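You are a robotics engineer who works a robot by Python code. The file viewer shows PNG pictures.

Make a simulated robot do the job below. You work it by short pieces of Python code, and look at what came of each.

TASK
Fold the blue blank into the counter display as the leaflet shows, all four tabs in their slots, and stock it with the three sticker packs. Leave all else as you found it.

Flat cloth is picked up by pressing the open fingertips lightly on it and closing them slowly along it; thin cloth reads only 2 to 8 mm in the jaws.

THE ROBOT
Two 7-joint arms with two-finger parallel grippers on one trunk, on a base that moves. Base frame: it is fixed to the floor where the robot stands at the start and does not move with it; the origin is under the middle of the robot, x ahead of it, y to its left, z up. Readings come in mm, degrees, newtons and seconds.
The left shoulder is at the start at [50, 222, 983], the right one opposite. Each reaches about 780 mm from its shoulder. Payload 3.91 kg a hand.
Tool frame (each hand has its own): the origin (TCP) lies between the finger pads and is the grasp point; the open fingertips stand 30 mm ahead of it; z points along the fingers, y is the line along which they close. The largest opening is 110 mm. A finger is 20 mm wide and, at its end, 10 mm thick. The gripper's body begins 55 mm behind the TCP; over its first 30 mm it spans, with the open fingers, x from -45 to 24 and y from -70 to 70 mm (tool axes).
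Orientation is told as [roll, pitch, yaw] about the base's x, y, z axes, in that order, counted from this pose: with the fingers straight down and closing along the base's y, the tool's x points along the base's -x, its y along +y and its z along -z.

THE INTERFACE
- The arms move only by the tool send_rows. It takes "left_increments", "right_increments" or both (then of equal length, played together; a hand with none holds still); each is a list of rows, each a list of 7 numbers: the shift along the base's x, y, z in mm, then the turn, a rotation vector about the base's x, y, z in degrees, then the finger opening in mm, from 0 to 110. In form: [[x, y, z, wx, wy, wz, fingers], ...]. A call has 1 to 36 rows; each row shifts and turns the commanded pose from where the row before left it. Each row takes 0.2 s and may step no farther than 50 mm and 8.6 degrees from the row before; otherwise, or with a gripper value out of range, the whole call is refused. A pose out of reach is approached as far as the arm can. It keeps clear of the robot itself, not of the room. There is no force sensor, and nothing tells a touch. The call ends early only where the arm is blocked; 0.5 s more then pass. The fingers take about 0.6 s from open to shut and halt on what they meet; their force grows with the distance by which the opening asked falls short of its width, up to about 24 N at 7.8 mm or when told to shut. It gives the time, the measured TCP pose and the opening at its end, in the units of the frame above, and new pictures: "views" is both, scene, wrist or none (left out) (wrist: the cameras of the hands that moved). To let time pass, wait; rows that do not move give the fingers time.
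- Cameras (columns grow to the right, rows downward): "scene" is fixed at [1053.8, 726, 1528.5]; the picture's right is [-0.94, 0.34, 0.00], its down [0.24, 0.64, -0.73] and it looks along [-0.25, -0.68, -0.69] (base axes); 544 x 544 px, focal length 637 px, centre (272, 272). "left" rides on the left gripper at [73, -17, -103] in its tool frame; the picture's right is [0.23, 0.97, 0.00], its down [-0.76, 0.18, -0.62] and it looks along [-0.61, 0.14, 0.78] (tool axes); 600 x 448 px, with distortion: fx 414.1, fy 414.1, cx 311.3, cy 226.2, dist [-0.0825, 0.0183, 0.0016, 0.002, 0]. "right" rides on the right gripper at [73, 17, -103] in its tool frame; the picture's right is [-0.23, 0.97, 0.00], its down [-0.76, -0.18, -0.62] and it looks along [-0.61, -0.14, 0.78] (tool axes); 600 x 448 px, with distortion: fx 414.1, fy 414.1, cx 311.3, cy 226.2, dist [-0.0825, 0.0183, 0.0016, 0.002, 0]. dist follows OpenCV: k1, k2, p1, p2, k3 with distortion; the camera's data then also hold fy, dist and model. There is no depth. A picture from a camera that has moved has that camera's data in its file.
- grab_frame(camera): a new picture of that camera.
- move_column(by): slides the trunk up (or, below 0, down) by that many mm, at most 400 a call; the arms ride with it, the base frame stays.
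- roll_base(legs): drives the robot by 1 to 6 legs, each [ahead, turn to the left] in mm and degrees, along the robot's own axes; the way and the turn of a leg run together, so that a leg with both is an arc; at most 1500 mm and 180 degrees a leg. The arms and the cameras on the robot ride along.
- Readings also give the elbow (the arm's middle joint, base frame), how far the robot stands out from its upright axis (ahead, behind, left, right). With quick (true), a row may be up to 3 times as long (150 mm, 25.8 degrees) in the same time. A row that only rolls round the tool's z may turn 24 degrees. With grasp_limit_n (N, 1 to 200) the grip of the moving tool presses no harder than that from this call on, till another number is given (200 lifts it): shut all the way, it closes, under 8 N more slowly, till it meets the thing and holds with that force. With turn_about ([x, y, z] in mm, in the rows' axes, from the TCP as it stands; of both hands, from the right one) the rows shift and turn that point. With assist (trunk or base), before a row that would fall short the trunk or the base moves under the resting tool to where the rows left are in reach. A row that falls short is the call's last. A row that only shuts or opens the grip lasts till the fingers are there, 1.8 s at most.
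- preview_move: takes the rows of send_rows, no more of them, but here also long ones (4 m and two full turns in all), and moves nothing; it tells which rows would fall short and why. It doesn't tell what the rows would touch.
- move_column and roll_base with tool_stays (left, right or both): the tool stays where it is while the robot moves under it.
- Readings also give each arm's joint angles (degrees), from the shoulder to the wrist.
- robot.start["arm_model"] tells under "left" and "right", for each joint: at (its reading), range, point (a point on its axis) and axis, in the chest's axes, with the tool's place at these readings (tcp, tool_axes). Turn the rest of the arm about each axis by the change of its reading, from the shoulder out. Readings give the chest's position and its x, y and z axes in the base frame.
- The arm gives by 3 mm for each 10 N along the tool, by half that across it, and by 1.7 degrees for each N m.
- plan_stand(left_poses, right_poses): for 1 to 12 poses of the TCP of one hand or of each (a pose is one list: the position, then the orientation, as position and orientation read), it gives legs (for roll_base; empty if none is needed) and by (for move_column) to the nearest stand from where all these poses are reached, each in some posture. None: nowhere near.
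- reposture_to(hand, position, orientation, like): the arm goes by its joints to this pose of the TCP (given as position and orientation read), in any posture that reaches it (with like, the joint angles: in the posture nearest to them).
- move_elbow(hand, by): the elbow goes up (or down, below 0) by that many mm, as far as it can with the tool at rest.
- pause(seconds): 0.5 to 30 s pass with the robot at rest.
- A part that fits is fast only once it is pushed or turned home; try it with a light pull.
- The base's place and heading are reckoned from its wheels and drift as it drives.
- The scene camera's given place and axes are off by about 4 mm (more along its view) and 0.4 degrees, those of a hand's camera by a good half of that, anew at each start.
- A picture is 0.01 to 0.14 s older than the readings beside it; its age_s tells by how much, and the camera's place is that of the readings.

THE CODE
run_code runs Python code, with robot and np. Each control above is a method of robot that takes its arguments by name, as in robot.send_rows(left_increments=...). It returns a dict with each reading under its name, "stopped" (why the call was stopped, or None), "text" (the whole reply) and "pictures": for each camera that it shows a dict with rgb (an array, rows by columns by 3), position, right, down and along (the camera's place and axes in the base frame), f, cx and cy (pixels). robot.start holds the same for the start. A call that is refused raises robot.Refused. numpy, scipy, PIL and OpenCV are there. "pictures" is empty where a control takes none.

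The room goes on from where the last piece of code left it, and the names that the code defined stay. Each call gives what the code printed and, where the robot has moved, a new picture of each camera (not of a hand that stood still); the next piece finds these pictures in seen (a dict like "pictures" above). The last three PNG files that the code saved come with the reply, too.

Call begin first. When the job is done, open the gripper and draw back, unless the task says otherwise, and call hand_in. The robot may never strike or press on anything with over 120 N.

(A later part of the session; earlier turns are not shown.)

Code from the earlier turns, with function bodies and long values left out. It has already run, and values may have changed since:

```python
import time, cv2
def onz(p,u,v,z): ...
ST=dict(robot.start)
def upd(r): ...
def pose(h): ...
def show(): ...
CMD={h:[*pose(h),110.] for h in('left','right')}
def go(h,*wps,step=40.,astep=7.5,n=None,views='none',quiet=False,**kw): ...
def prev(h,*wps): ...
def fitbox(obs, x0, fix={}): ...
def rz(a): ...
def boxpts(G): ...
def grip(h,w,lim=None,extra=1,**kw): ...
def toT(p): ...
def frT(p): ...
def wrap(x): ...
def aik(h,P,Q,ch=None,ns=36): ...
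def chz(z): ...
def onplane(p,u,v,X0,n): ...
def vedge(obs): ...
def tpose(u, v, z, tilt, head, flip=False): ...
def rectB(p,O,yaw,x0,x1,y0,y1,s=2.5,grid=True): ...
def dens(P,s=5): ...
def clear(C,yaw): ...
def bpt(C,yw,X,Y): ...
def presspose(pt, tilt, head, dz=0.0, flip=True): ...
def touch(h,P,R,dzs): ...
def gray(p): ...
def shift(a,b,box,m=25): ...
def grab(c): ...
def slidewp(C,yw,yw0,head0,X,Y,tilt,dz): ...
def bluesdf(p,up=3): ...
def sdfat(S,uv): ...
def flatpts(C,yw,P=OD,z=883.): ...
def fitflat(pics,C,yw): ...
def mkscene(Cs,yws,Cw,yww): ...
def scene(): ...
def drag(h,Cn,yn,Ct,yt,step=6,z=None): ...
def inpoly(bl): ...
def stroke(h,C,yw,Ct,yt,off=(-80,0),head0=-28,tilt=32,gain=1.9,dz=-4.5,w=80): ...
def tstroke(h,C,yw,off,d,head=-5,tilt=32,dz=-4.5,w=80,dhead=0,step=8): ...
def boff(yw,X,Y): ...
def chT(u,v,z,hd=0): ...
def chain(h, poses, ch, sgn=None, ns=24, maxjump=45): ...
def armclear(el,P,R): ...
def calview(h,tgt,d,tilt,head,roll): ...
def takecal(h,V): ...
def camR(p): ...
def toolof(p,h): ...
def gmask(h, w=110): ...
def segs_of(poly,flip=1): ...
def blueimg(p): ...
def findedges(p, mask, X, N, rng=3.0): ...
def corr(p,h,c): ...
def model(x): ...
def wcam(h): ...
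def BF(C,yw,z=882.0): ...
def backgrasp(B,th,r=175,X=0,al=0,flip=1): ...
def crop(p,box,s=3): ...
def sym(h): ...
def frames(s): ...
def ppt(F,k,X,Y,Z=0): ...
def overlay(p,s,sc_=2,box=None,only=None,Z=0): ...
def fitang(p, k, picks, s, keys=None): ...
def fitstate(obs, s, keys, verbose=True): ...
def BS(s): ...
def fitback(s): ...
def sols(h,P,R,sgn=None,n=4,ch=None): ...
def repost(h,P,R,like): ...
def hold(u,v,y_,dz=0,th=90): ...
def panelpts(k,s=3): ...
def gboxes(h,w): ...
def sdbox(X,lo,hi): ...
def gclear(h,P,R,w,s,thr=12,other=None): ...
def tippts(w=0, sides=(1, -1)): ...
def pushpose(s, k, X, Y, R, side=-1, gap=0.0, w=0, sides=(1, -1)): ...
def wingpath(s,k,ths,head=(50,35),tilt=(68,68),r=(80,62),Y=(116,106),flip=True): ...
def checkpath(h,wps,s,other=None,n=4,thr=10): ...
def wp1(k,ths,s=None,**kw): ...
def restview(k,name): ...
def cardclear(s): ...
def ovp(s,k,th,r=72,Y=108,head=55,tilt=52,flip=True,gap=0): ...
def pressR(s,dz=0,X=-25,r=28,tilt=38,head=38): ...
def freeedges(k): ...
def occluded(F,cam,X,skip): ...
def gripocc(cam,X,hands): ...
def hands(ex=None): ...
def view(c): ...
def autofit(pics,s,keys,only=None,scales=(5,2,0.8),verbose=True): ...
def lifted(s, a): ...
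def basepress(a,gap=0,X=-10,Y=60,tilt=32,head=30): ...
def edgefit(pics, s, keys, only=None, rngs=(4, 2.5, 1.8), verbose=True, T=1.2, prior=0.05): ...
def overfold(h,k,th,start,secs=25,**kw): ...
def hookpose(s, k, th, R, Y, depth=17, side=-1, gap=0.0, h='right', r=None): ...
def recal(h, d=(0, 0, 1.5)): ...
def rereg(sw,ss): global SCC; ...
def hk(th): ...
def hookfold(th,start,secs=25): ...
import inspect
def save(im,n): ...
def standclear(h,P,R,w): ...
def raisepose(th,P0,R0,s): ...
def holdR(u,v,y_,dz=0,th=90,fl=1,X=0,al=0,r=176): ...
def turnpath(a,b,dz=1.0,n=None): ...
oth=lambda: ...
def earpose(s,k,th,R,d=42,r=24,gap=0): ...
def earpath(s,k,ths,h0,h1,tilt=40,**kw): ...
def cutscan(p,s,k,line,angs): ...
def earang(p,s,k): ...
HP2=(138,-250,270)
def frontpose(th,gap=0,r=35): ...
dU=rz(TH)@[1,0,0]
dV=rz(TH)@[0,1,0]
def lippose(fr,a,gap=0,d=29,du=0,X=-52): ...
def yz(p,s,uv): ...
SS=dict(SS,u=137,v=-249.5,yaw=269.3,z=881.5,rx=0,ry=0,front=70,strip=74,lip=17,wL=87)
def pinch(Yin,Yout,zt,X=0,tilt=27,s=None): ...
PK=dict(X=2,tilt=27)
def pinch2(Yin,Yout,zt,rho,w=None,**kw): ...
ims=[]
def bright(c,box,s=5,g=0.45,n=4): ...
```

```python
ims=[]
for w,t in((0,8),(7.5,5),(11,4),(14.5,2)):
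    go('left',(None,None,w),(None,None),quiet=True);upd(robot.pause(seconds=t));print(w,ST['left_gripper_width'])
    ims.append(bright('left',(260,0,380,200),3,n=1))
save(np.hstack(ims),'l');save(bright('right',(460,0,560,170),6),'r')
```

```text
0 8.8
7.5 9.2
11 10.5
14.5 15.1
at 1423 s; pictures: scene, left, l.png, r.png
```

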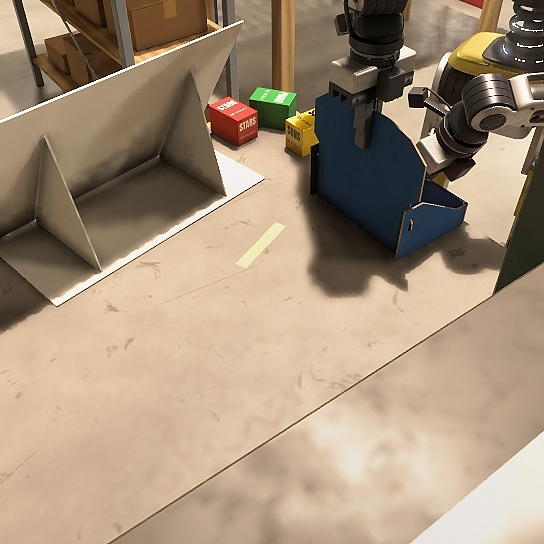

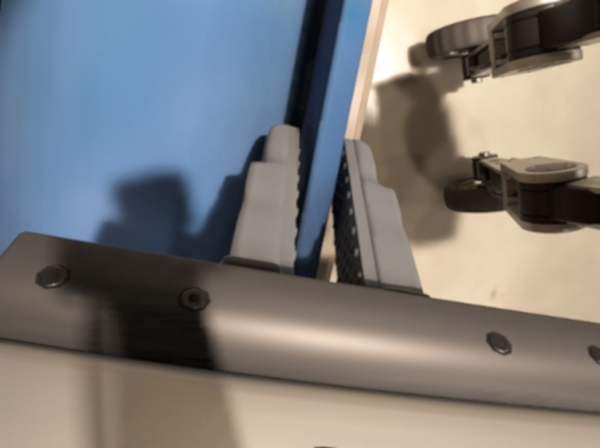

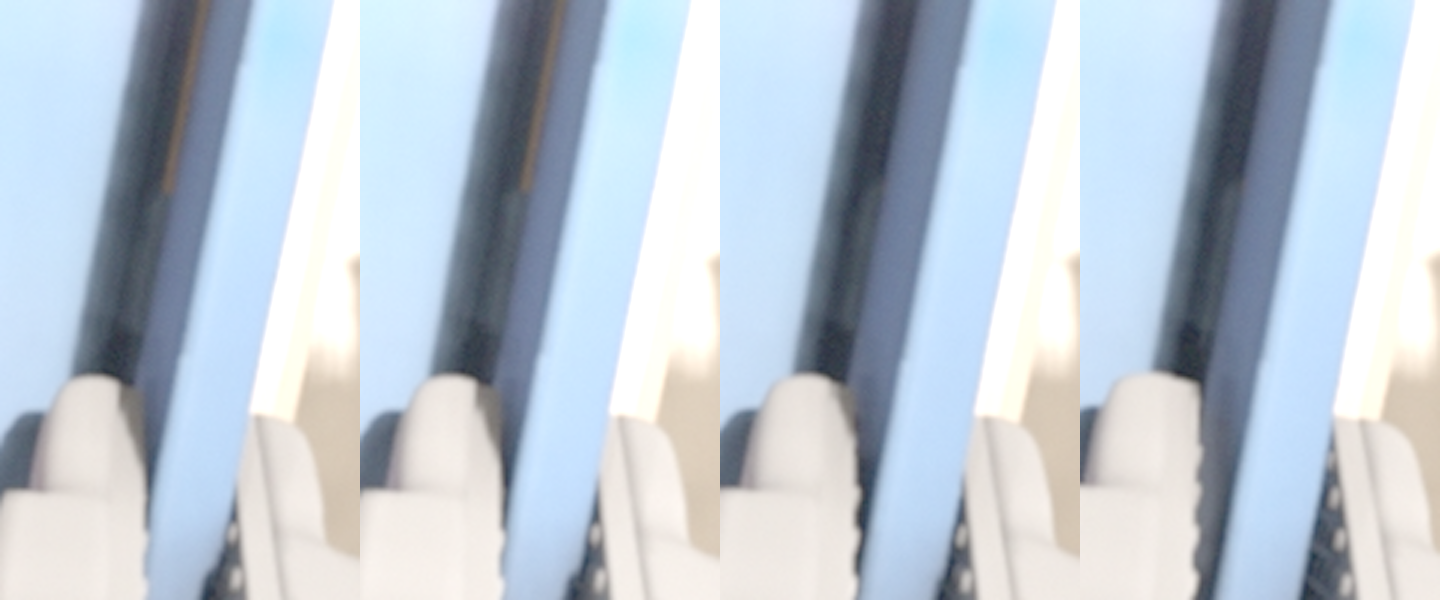

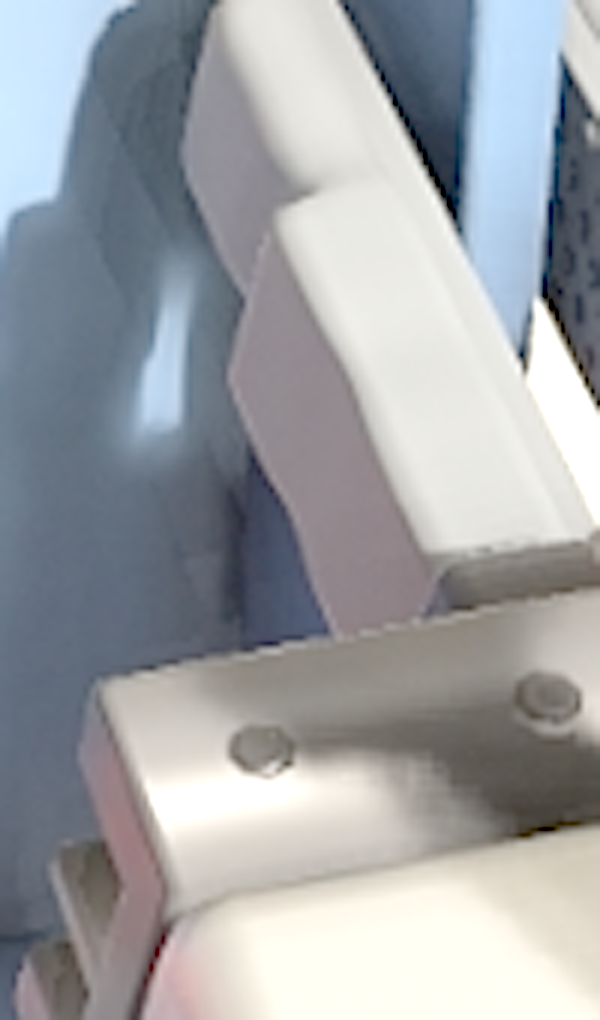

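```python
go('left',(None,None,20),(None,None,30),(None,None),quiet=True)
P,R=CMD['left'][:2];go('left',(P+[0,0,45]+dV*25-dU*5,None),step=10)
go('left',(CMD['left'][0]+dV*60-dU*60+[0,0,15],None,0),step=20)
pr=view('right');ps_=view('scene');pl=view('left')
s=edgefit([pr,ps_,pl],dict(SS,front=90,strip=88,lip=90,wL=89,eL=90,eR=90),['u','v','yaw','z','rx','wL','front'],rngs=(6,4,2.5,1.8))
save(bright('right',(460,0,560,220),5),'r');save(overlay(pl,s,2),'l');save(crop(ps_,(380,150,500,270),7),'s')
```

```text
left [505.1  28.4 969.5] [ -0.1  27.  105.9] w 29.8 err [ 0.7 -2.5 -1.4] [ 0.  -0.1  0. ] j [69.1, 20.6, -75.3, 77.7, -87.5, 78.1, -59.6]
left [429.1  71.1 984.8] [ -0.4  26.9 106. ] w 0.0 err [-0.7 -0.1 -1.1] [ 0.2 -0.3  0.3] j [67.2, 37.1, -72.8, 94.4, -85.0, 79.5, -59.1]
{'u': 133.8, 'v': -250.97, 'yaw': 269.44, 'z': 877.38, 'back': 89.7, 'wL': 87.59, 'wR': 88, 'rx': -0.54, 'ry': 0, 'eR': 90, 'eL': 90, 'front': 92.81, 'strip': 88, 'lip': 90} [('r', 'back', 6, 0.3), ('r', 'wL', 31, 0.1), ('r', 'lip', 1, 0.1), ('s', 'back', 99, 0.3), ('s', 'wR', 2, 0.5), ('s', 'wL', 91, 0.3), ('s', 'front', 11, 0.9), ('s', 'strip', 1, 0.3), ('s', 'lip', 3, 0.8), ('l', 'front', 8, 0.6), ('l', 'strip', 1, 2.1)]
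at 1427 s; pictures: scene, left, r.png, l.png, s.png
```

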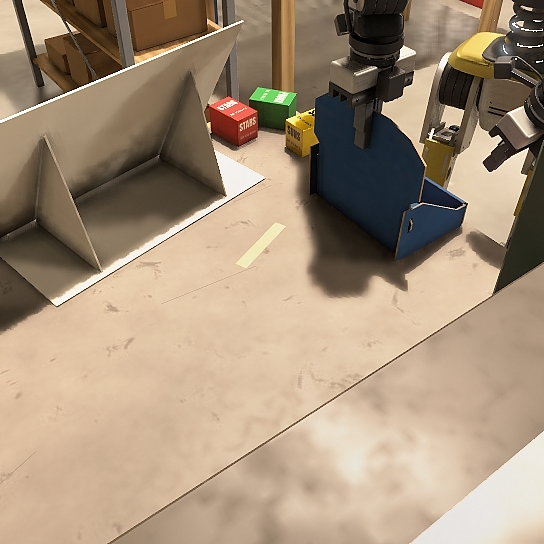

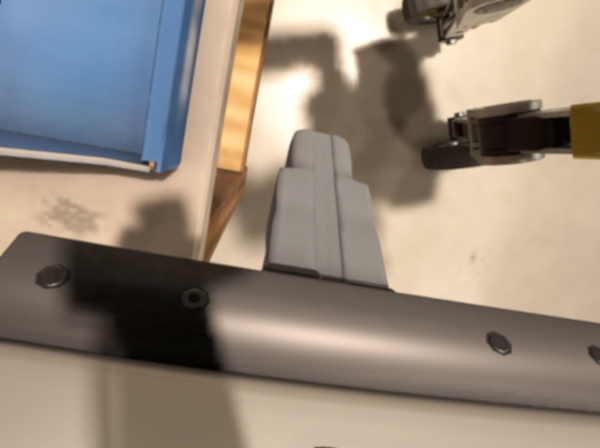

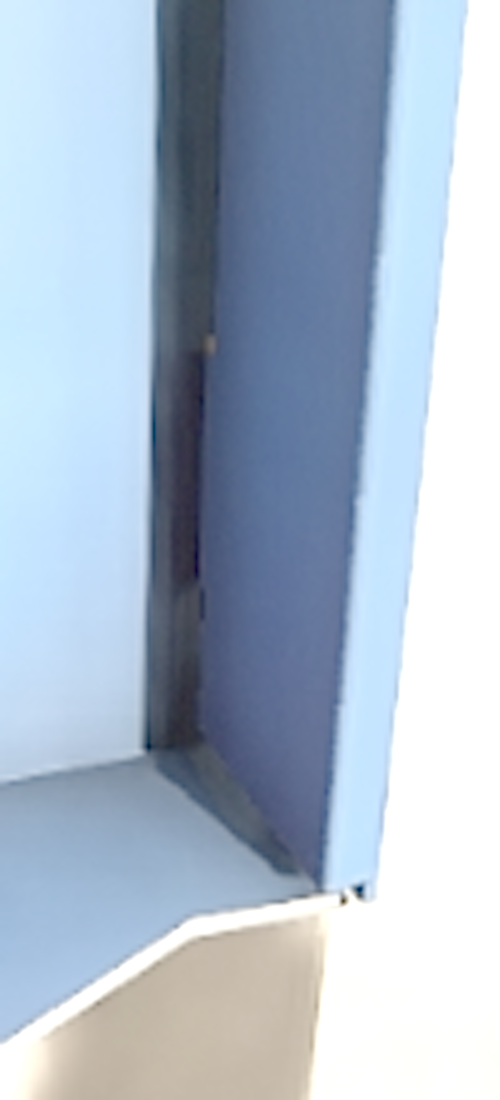

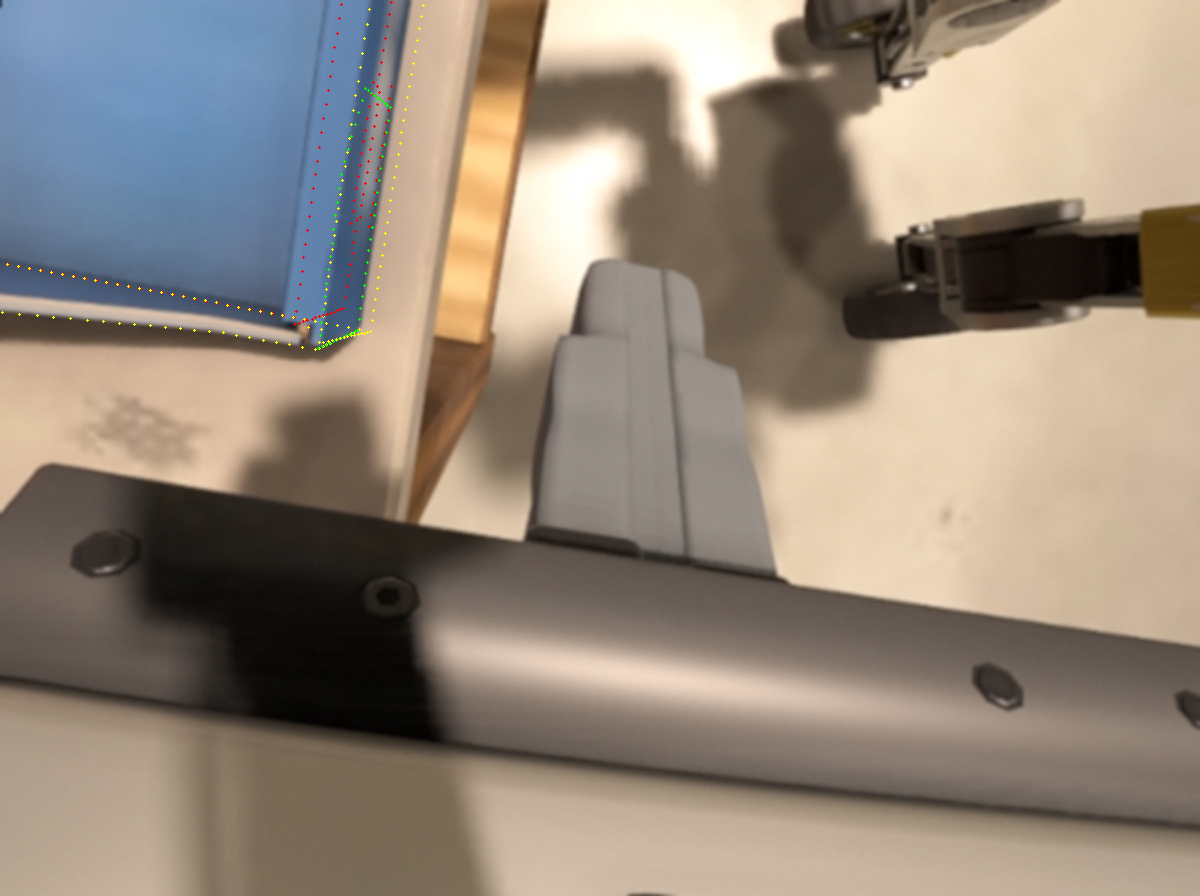

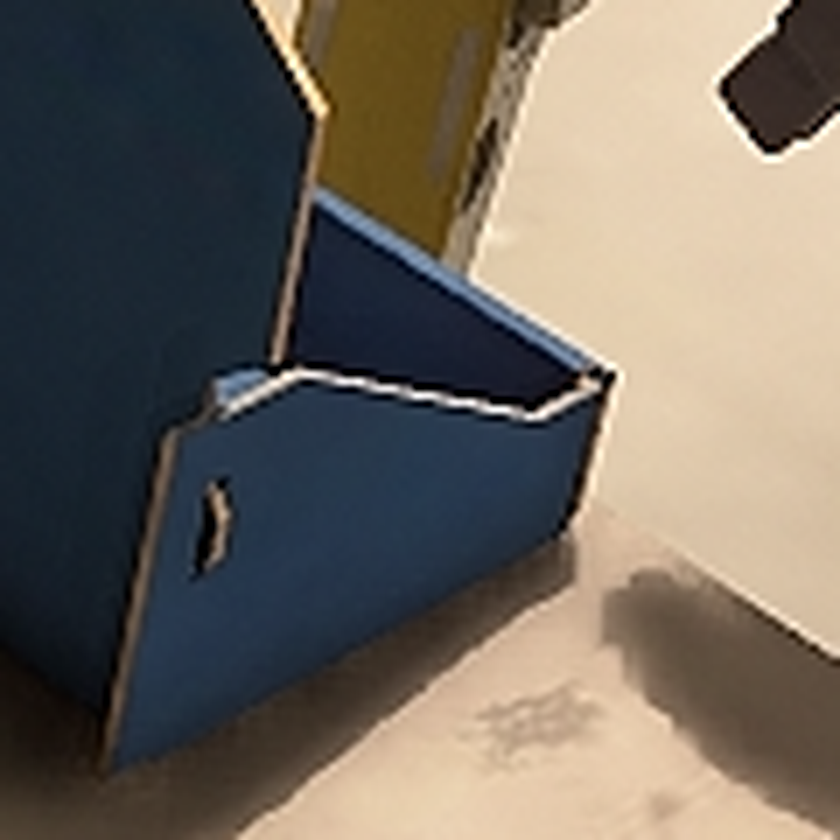

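```python
SS=dict(SS,front=90,strip=88,lip=90,eL=90,eR=90,wL=88)
PK=dict(X=0,tilt=22)
wps=[pinch(4,4,75,**PK),pinch(4,4,52,**PK)];print(checkpath('left',wps,SS,oth()))
go('left',*wps,step=20)
ims=[bright('right',(460,0,560,220),4,n=2)]
for z in(47,44,41.5):
    go('left',pinch(4,4,z,**PK),step=2)
upd(robot.pause(seconds=12));ims.append(bright('right',(460,0,560,220),4,n=2));show();print(pose('left')[0]-CMD['left'][0])
go('left',pinch(4,4,52,**PK),step=3,quiet=True);go('left',pinch(4,4,75,**PK),step=15,quiet=True);go('left',(CMD['left'][0]+dV*70-dU*60,None),step=20)
ims.append(bright('right',(460,0,560,220),4,n=2));save(np.hstack(ims),'r');save(crop(view('scene'),(380,150,500,270),7),'s')
```

```text
{'body:o_body': 5.4, 'cam:o_body': 16.1, 'wrist:o_body': 12.8, 'tip+:front': 5.8, 'tip+:strip': 5.7, 'tip+:lip': 5.9, 'tip-:front': 6.9, 'tip-:strip': 5.6, 'tip-:lip': 5.6}
left [517.5   6.4 962.6] [ -0.3  22.1 105.8] w 0.0 err [ 0.7 -1.6 -1.7] [-0.  -0.3  0. ] j [70.5, 15.7, -78.0, 76.6, -92.0, 78.4, -54.9]
left [518.1   7.9 959.1] [ -0.4  22.2 105.7] w 0.0 err [ 1.3 -0.1 -0.2] [-0.1 -0.4 -0. ] j [70.2, 15.7, -78.1, 76.3, -92.1, 78.1, -55.3]
left [517.8   7.6 958.1] [ -0.5  22.2 105.6] w 0.0 err [ 1.  -0.4  1.8] [-0.1 -0.5 -0.1] j [70.1, 15.6, -78.1, 76.2, -92.2, 77.9, -55.4]
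left [518.2   7.7 957.8] [ -0.7  22.1 105.7] w 0.0 err [ 1.4 -0.3  4. ] [ 0.1 -0.7  0.1] j [70.0, 15.6, -78.1, 76.1, -92.3, 77.7, -55.5]
left [518.3, 7.5, 957.8] [-0.7, 22.1, 105.7] w 0.0 j [70.0, 15.6, -78.2, 76.2, -92.4, 77.7, -55.4] el [221.4, 161.5, 1135.3]
right [643.4, 31.9, 1056.9] [-0.2, 0.1, 106.5] w 2.5 j [99.8, 7.0, -109.7, 48.2, 109.6, -83.2, -30.3] el [557.5, -242.1, 1275.0]
t 1443.3 base [139.1, -261.0, 38.0] chest [136.8, -263.3, 1230.8] stop None
[ 1.5 -0.5  4. ]
left [439.9  57.3 985.9] [ -0.4  22.2 105.7] w 0.0 err [ 0.6 -0.7 -1.4] [-0.1 -0.4 -0. ] j [69.8, 33.4, -75.2, 94.7, -88.8, 81.0, -54.3]
at 1447 s; pictures: scene, left, r.png, s.png
```

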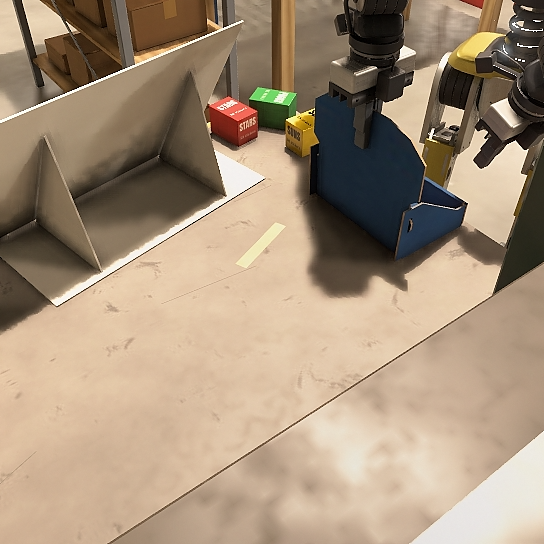

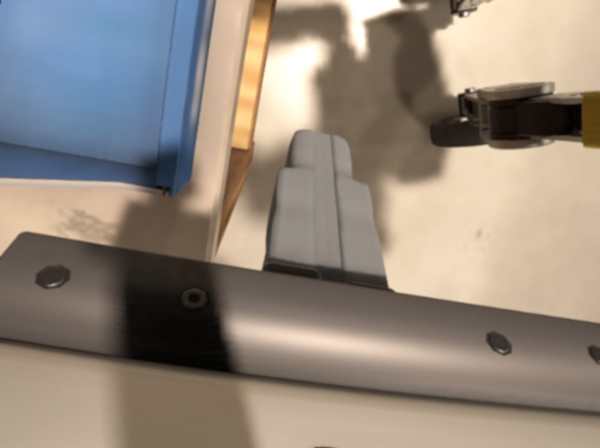

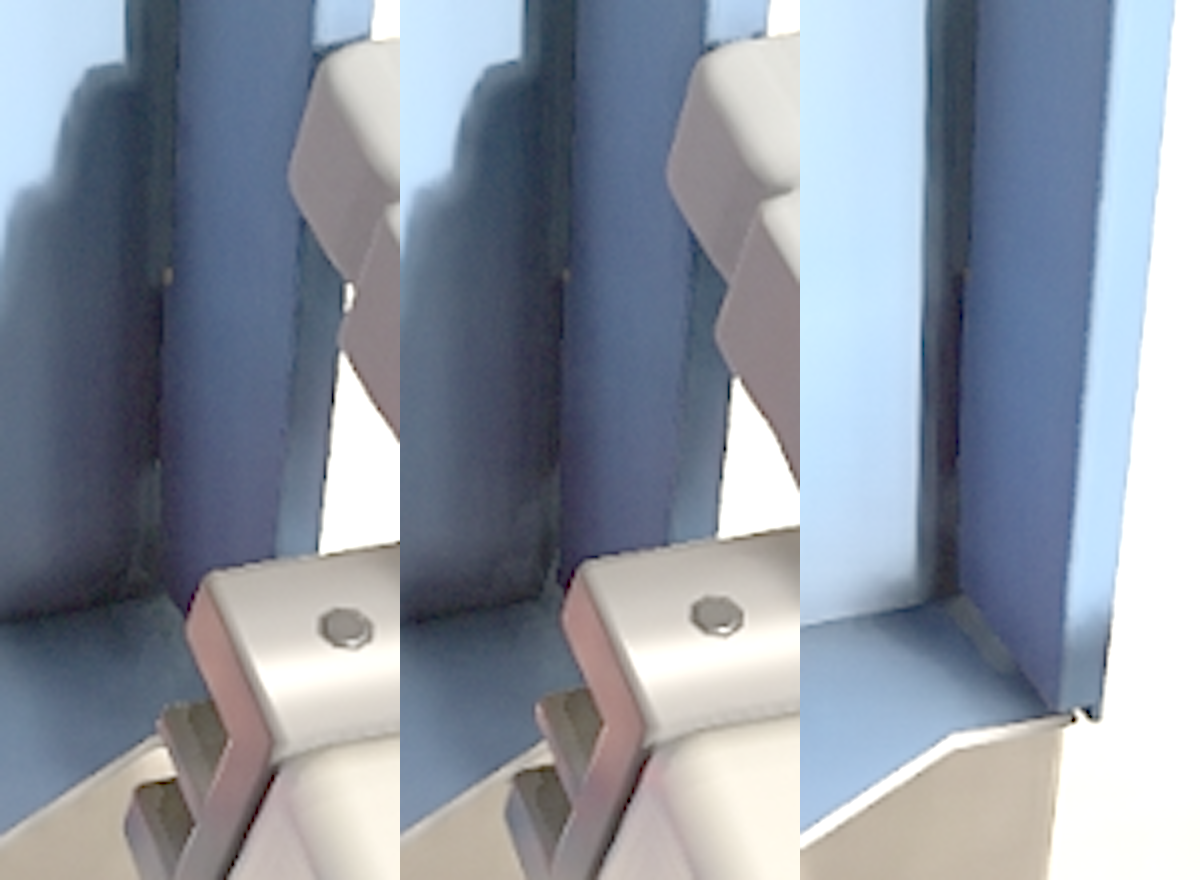

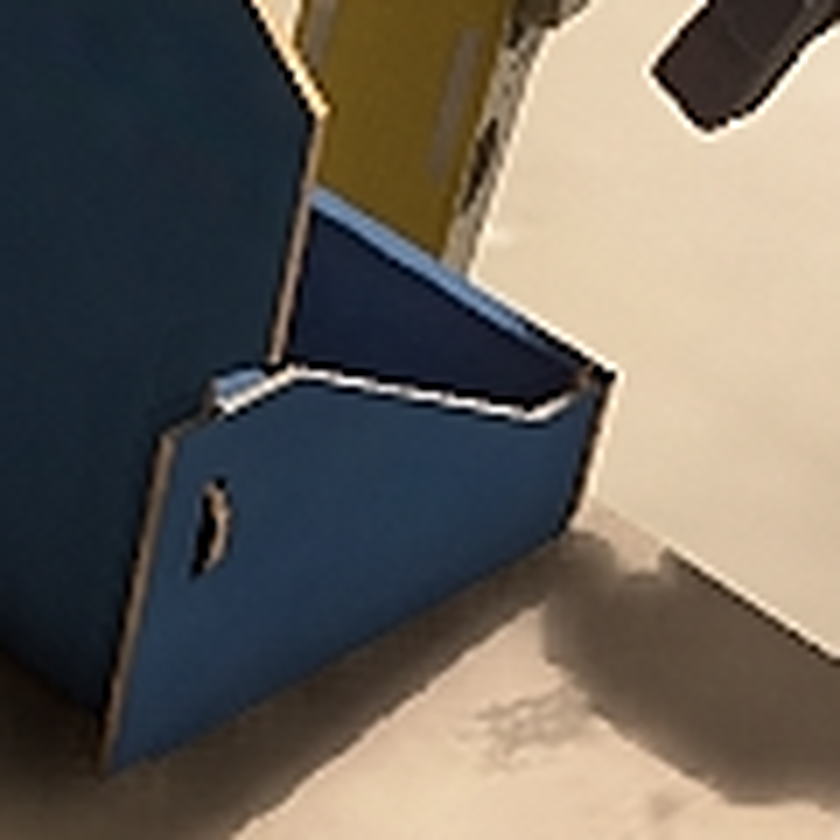

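```python
HP3=(160,-268,270)
print(sols('right',*holdR(*HP3),-1,n=1),sols('right',holdR(*HP3)[0]+[0,0,75],holdR(*HP3)[1],-1,n=1),cardclear(dict(SS,u=HP3[0],v=HP3[1])))
Rn=tpose(0,0,0,0,0,False)[1]
for X in(-64,0,62):
    for z in(942,1030):
        P=frT([HP3[0]-120+38,HP3[1]-X,z]);print(X,z,[a for a in sols('right',P,Rn,-1,n=6) if a[0][4]>0][:1])
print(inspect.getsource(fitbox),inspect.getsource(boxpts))
```

```text
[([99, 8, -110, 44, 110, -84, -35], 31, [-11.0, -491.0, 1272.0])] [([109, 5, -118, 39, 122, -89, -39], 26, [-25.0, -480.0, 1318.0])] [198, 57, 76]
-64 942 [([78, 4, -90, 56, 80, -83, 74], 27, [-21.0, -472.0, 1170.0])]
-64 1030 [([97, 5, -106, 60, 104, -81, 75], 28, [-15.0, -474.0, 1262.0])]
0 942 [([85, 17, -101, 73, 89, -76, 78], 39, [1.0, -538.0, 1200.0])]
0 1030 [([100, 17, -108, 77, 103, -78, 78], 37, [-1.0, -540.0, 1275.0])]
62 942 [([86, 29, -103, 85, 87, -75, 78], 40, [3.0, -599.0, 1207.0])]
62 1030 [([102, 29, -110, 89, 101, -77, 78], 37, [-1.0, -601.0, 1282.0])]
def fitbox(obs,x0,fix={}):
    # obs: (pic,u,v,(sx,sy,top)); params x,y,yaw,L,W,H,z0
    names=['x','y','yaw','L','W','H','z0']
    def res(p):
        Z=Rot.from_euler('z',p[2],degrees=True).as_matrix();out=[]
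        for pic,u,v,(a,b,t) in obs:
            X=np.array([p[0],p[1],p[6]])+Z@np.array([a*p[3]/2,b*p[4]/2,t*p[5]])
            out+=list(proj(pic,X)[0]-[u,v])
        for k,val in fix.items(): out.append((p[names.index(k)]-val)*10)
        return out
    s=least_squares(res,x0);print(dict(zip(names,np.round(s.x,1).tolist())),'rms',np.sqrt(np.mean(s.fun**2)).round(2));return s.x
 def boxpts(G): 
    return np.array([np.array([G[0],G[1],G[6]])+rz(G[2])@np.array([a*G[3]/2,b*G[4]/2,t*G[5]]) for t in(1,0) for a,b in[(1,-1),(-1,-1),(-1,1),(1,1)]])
at 1447 s; pictures: none, as the robot has not moved
```

```python
go('left',(frT([-110,-70,1030]),None),step=25,quiet=True)
go('right',(CMD['right'][0]+[0,0,1.5],None),quiet=True);go('right',*turnpath(HP2,HP3,dz=1.5),step=6);go('right',holdR(*HP3),step=3)
go('right',(None,None,6),(None,None,12),(None,None,20),(None,None,34),(None,None),quiet=True)
go('right',(CMD['right'][0]+[0,0,78],None),step=15)
SS=edgefit([view('scene'),view('right')],dict(SS,u=HP3[0],v=HP3[1],z=881),['u','v','yaw','z','back','wL','wR'],rngs=(6,4,2.5,1.8))
Ry=tpose(0,0,0,0,0,True)[1];Py=frT([82,-475,1040]);print([a for a in sols('right',Py,Ry,-1,n=6) if a[0][4]>0][:1],standclear('right',Py,Ry,80),standclear('right',frT([82,-475,940]),Ry,80))
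```

```text
min clear [186  56  75]
right [ 671.1   20.7 1058. ] [  0.2   0.2 106.4] w 2.5 err [ 1.5 -0.4 -1.5] [-0.2  0.1 -0.2] j [98.6, 7.6, -108.9, 42.9, 109.0, -84.6, -35.6]
right [ 670.4   22.  1057.2] [  0.1   0.2 106.5] w 2.5 err [ 0.8  0.9 -0.8] [-0.2  0.  -0.1] j [98.5, 7.6, -108.9, 43.1, 108.8, -84.4, -35.5]
right [ 669.1   20.2 1132.8] [  0.2   0.2 106.4] w 33.9 err [-0.5 -0.9 -3.2] [-0.2  0.1 -0.2] j [104.4, 5.9, -104.7, 38.2, 109.2, -93.4, -37.6]
{'u': 156.58, 'v': -268.45, 'yaw': 269.41, 'z': 878.04, 'back': 88.34, 'wL': 87.99, 'wR': 87.79, 'rx': 0, 'ry': 0, 'eR': 90, 'eL': 90, 'front': 90, 'strip': 88, 'lip': 90} [('s', 'back', 130, 0.2), ('s', 'wR', 1, 0.0), ('s', 'wL', 92, 0.2), ('s', 'front', 11, 0.3), ('s', 'strip', 1, 0.0), ('s', 'lip', 3, 0.7), ('r', 'wL', 21, 0.5), ('r', 'front', 1, 0.1)]
[([108, 55, -114, 105, 98, -79, -112], 33, [-42.0, -730.0, 1282.0])] 11 15
at 1454 s; pictures: scene, right, left
```

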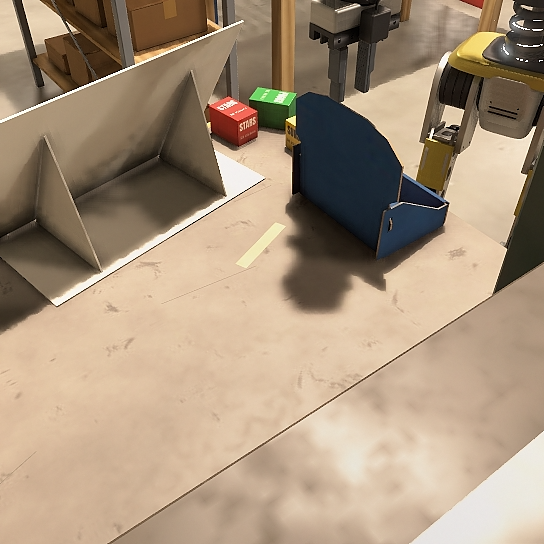

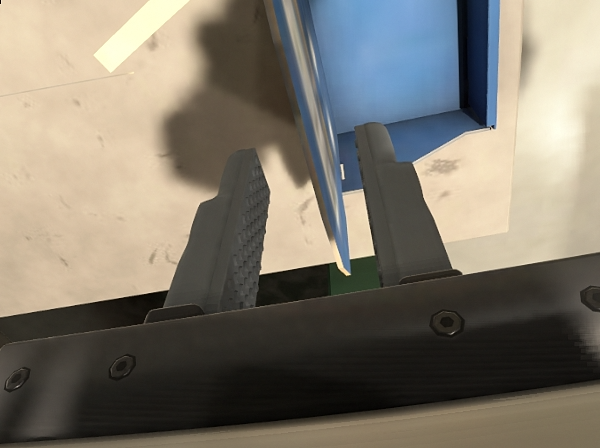

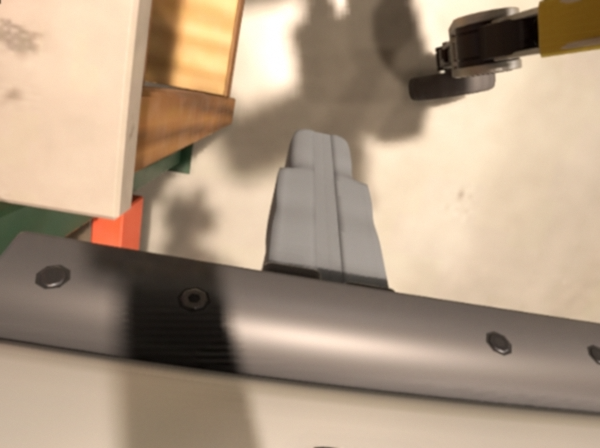

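```python
wps=[(frT([70,-300,1136]),None),(frT([45,-400,1110]),Ry,80),(frT([45,-475,1020]),Ry,80)]
print(checkpath('right',wps,SS),standclear('right',*wps[-1]));prev('right',*wps)
go('right',*wps,step=30)
pr=view('right');save(crop(pr,(100,0,500,300),3),'r')
```

```text
{} 48
every row is in reach
right [ 609.9 -214.  1019.2] [  -0.2    0.2 -163.2] w 80.0 err [ 1.4 -0.8 -0.8] [ 0.2 -0.1  0.2] j [102.4, 58.7, -109.1, 113.4, 92.5, -79.5, -105.5]
at 1459 s; pictures: scene, right, r.png
```

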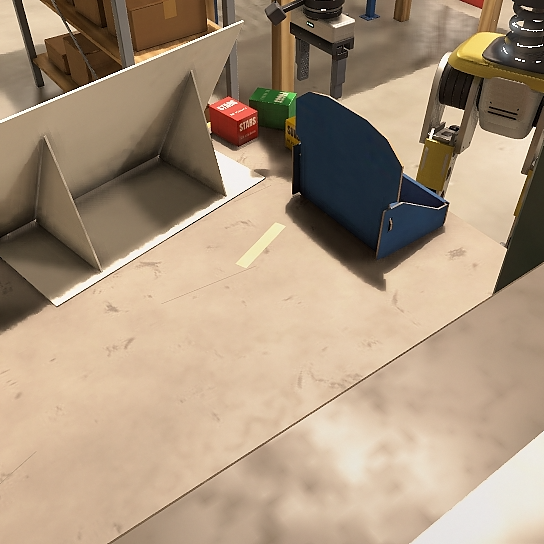

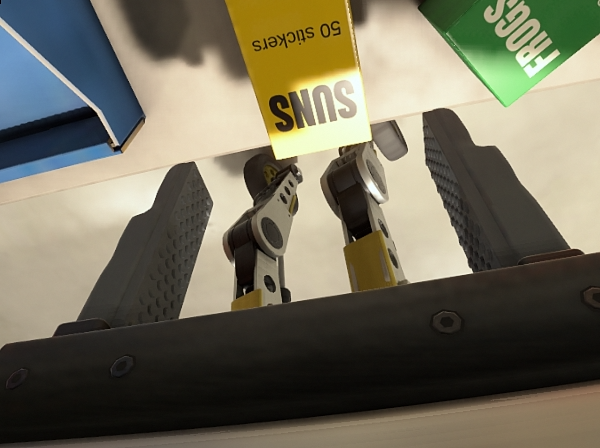

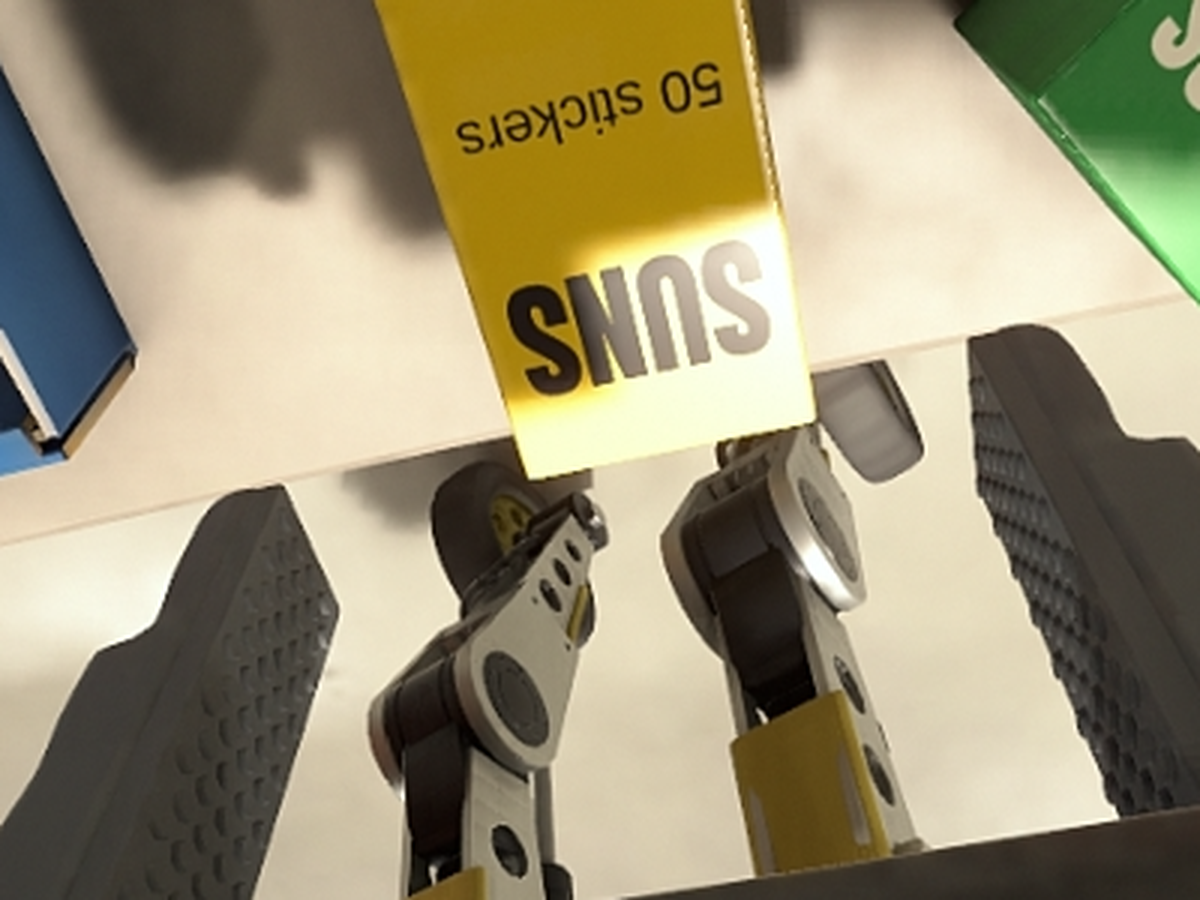

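```python
def topT(p,pts,z=934.7): return np.array([toT(onz(p,u,v,z))[:2] for u,v in pts])
T=topT(pr,[(275.4,159.4),(372.4,140.4),(224.7,0),(349,0)]);print(T,np.linalg.norm(T[0]-T[1]))
d=((T[2]-T[0])+(T[3]-T[1]));d/=np.linalg.norm(d);cY=(T[0]+T[1])/2+d*39.5;aY=np.degrees(np.arctan2(d[1],d[0]));print(cY,aY)
def packgrasp(c,a,off,z):
    # tool x (camera side) toward the labelled end, table heading a
    q=np.array(c)+off*np.array([np.cos(np.radians(a)),np.sin(np.radians(a))]);return tpose(q[0],q[1],z,0,a,True)
Pg,Rg=packgrasp(cY,aY,3,928);print(standclear('right',Pg,Rg,72),gclear('right',Pg,Rg,72,SS,15))
go('right',(Pg+[0,0,50],Rg,72),step=20);save(view('right')['rgb'],'a')
go('right',(Pg,Rg),step=10)
```

```text
[[  20.6 -451.8]
 [  20.2 -501.8]
 [  97.8 -452. ]
 [  86.  -501.5]] 50.03816383755076
[  59.9 -476.8] 0.05205448114784487
35 {'tip+:packs': -27.4, 'tip-:packs': 7.2, 'fin+:packs': -10.0, 'fin-:packs': 7.2}
right [ 626.3 -211.7  976.7] [  -0.2    0.1 -163.2] w 71.8 err [ 0.1 -2.  -1.3] [ 0.2 -0.   0.1] j [96.6, 56.9, -110.5, 108.1, 88.8, -74.5, -108.2]
right [ 627.2 -209.9  926.5] [  -0.2    0.2 -163.2] w 71.8 err [ 1.  -0.2 -1.5] [ 0.2 -0.1  0.1] j [89.0, 54.5, -112.1, 104.3, 83.4, -67.8, -107.7]
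at 1462 s; pictures: scene, right, a.png
```

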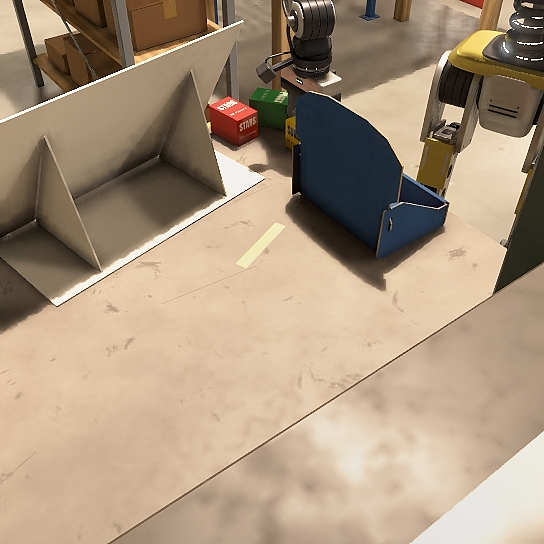

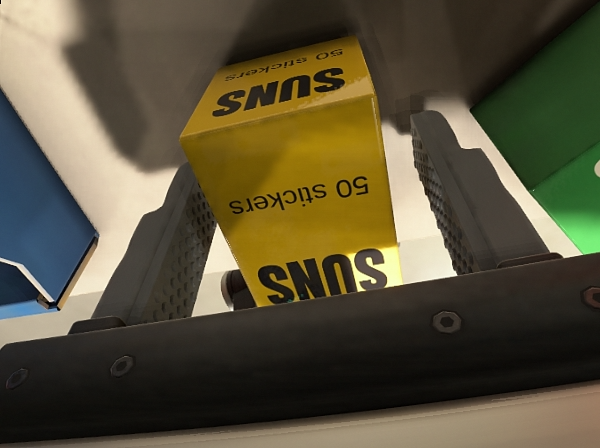

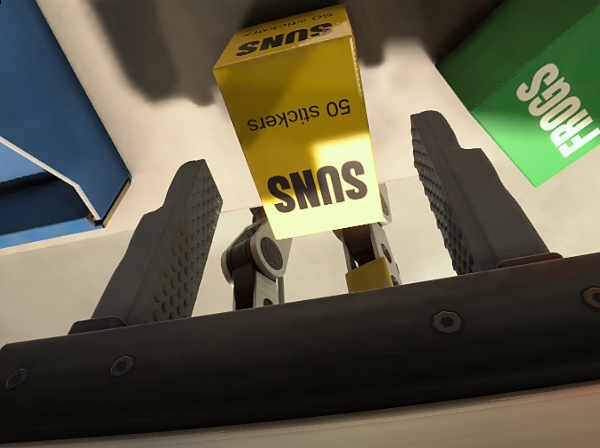

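```python
go('right',(None,None,62),(None,None,55),(None,None,49),quiet=True);grip('right',0,lim=200,extra=3)
a=view('right')['rgb']
go('right',(Pg+[0,0,12],None),step=3);upd(robot.pause(seconds=1));b=view('right')['rgb']
save(np.hstack([a[:320,130:450],b[:320,130:450]]),'ab')
```

```text
right [ 627.  -210.   926.4] [  -0.2    0.2 -163.2] w 48.9 err [ 0.8 -0.3 -1.6] [ 0.2 -0.1  0.1] j [89.0, 54.5, -112.1, 104.3, 83.3, -67.8, -107.6]
right [ 626.6 -209.   939.1] [  -0.2    0.2 -163.2] w 48.9 err [ 0.4  0.7 -0.9] [ 0.2 -0.1  0.1] j [90.3, 55.2, -111.4, 105.5, 84.2, -69.4, -107.6]
at 1467 s; pictures: scene, right, ab.png
```

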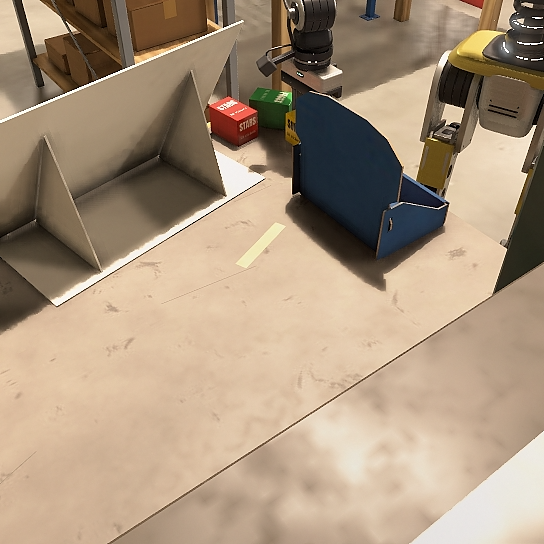

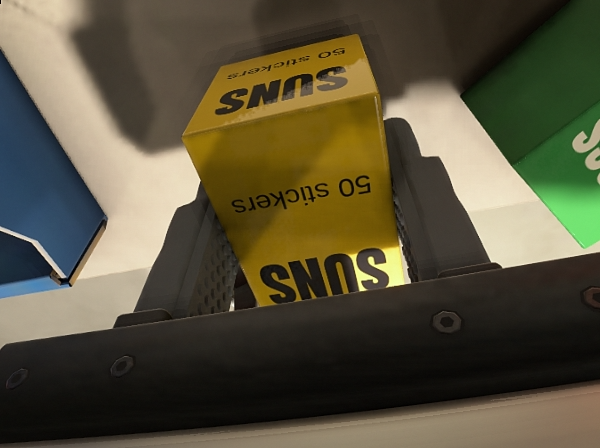

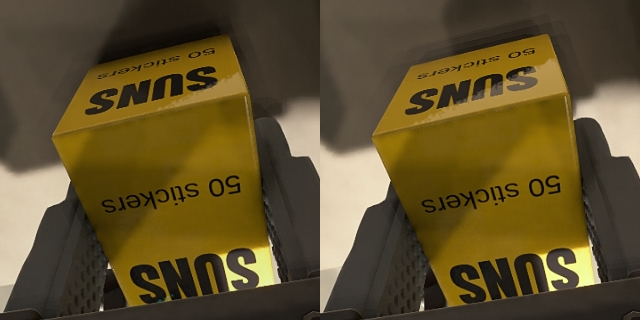

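```python
Pu=frT([48,-465,1040]);Rc=CMD['right'][1]
go('right',(Pg+[0,0,60],None),(Pu,None),step=15)
def slot(X,Y,z,off,s=None):
    s=s or SS;O,Rb=BF((s['u'],s['v']),s['yaw']);P=O+Rb@[X,Y-off,0];P[2]=z
    return P,tpose(0,0,0,0,s['yaw']-270,False)[1]
SS=dict(SS,u=159,v=-267.5,yaw=269.4,z=881.7)
A=slot(55,55,1040,3)
wps=[(None,Rc@rz(60)),(None,Rc@rz(120)),(None,A[1]),A];print(checkpath('right',wps,SS));prev('right',*wps)
go('right',*wps,step=20,astep=6)
pr=view('right');s=edgefit([pr],SS,['u','v','yaw'],rngs=(6,4,2.5,1.8));save(overlay(pr,s,2),'r')
```

```text
right [ 610.1 -204.2 1037.5] [  -0.2    0.2 -163.2] w 48.9 err [ 1.6 -1.5 -2.5] [ 0.2 -0.1  0.1] j [102.2, 57.0, -106.2, 112.0, 93.9, -81.9, -105.1]
{}
every row is in reach
right [ 607.3  -54.2 1038.2] [-0.2  0.1 16.3] w 48.9 err [-0.2 -0.6 -1.8] [-0.2  0.   0.3] j [99.4, 27.7, -104.9, 84.2, 99.5, -80.6, 76.2]
{'u': 160.94, 'v': -266.87, 'yaw': 269.13, 'z': 881.7, 'back': 88.34, 'wL': 87.99, 'wR': 87.79, 'rx': 0, 'ry': 0, 'eR': 90, 'eL': 90, 'front': 90, 'strip': 88, 'lip': 90} [('r', 'wR', 8, 0.1), ('r', 'strip', 1, 2.9)]
at 1477 s; pictures: scene, right, r.png
```

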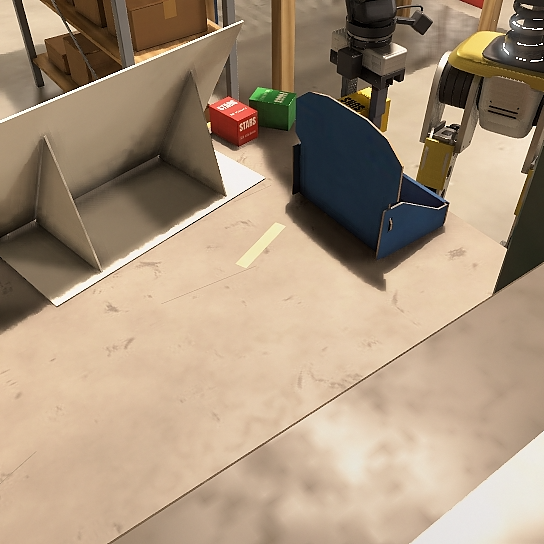

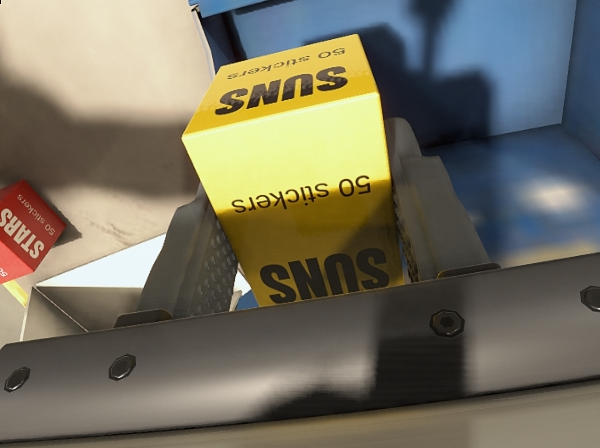

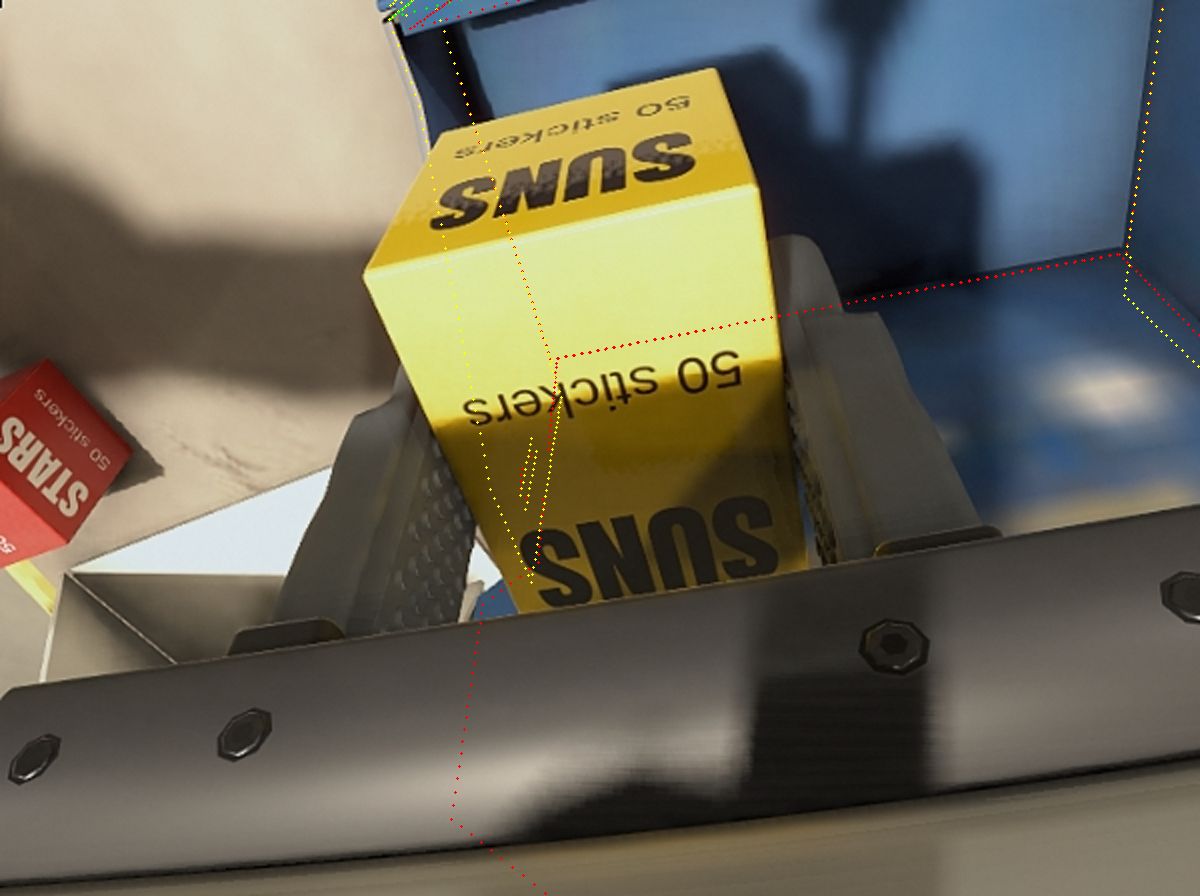

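```python
SS=dict(SS,u=159.7,v=-267.0,yaw=269.3)
print(gclear('right',*slot(54,62,930,3),55,SS,12))
go('right',slot(52,62,1000,3),slot(52,62,945,3),step=12);go('right',slot(54,62,935,3),step=4);a=view('right')['rgb']
go('right',slot(54,62,930,3),step=2)
go('right',(None,None,46),(None,None,50),(None,None,55),(None,None),(None,None))
go('right',slot(54,62,975,3),step=6);go('right',slot(54,55,1040,3),step=20)
save(a,'a')
```

```text
{'tip-:wR': 10.7, 'fin-:wR': 5.3, 'body:wR': 8.8}
right [615.7 -47.9 942.5] [-0.2  0.1 16.3] w 48.9 err [ 1.9  0.1 -2.5] [-0.2  0.   0.4] j [88.6, 24.4, -108.2, 77.5, 93.0, -71.5, 74.4]
right [616.5 -49.  933.9] [ 0.   0.1 15.7] w 48.9 err [ 2.2  0.9 -1.1] [-0.   0.1 -0.2] j [87.6, 24.1, -109.2, 76.6, 92.7, -70.0, 74.4]
right [615.9 -48.7 929.1] [ 0.   0.1 15.7] w 48.9 err [ 1.6  1.2 -0.9] [-0.   0.1 -0.2] j [87.0, 23.9, -109.2, 76.1, 92.4, -69.7, 74.3]
right [616.3 -49.  929.5] [ 0.   0.2 15.7] w 55.2 err [ 2.   0.9 -0.5] [-0.1  0.2 -0.2] j [86.9, 23.9, -109.2, 76.1, 92.3, -69.7, 74.3]
right [615.5 -50.6 973.8] [ 0.   0.1 15.7] w 55.2 err [ 1.2 -0.7 -1.2] [-0.   0.1 -0.2] j [92.1, 26.0, -106.3, 80.1, 94.7, -75.4, 75.2]
right [ 609.7  -52.5 1037.5] [ 0.   0.1 15.7] w 55.2 err [ 2.1 -0.7 -2.5] [-0.   0.1 -0.2] j [99.3, 27.5, -104.2, 83.5, 99.5, -81.4, 76.3]
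at 1486 s; pictures: scene, right, a.png
```

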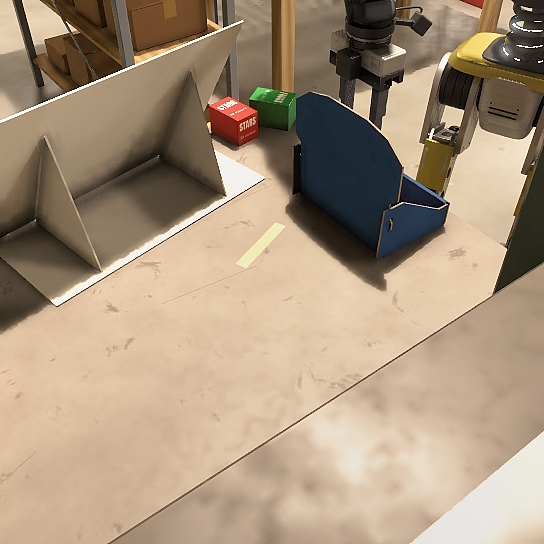

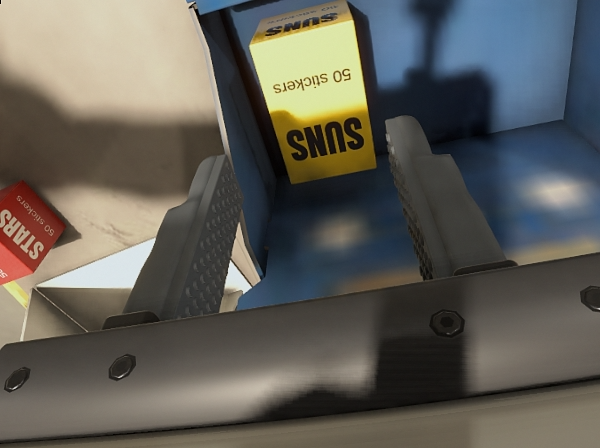

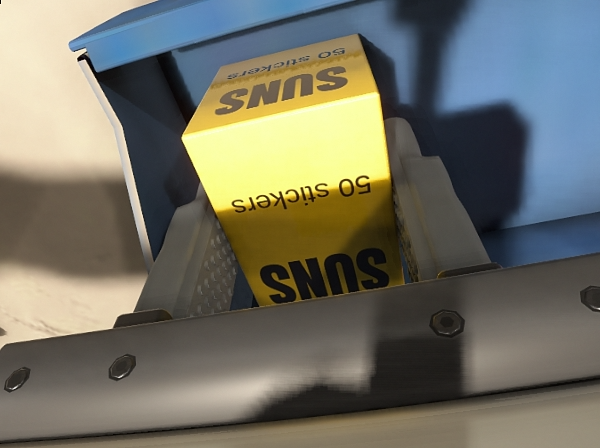

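```python
ps_=view('scene');print([toT(onz(ps_,*q,0)).round() for q in((283,92),(238,100),(40,85))])
Tq=topT(view('right'),[(250,46),(352,20),(376,168),(291,183)],937.1);print('yellow',Tq.mean(0),Tq)
V=packgrasp((65,-585),-55,0,1030);print([a for a in sols('right',*V,-1,n=6) if a[0][4]>0][:2],standclear('right',*V,80))
wps=[(frT([50,-400,1050]),None,76),(frT([50,-500,1040]),tpose(0,0,0,0,-120,True)[1]),V];print(checkpath('right',wps,SS));prev('right',*wps)
```

```text
[array([-1057., -2000.,     0.]), array([ -831., -2067.,     0.]), array([ -113., -2795.,     0.])]
yellow [ 102.7 -319.7] [[  62.7 -343.3]
 [  63.  -294.5]
 [ 143.5 -295.8]
 [ 141.6 -345.1]]
[([84, 77, -85, 113, 88, -90, -69], 25, [-111.0, -814.0, 1222.0]), ([118, 75, -123, 113, 94, -81, -69], 24, [-110.0, -811.0, 1262.0])] 87
{}
every row is in reach
at 1486 s; pictures: scene
```

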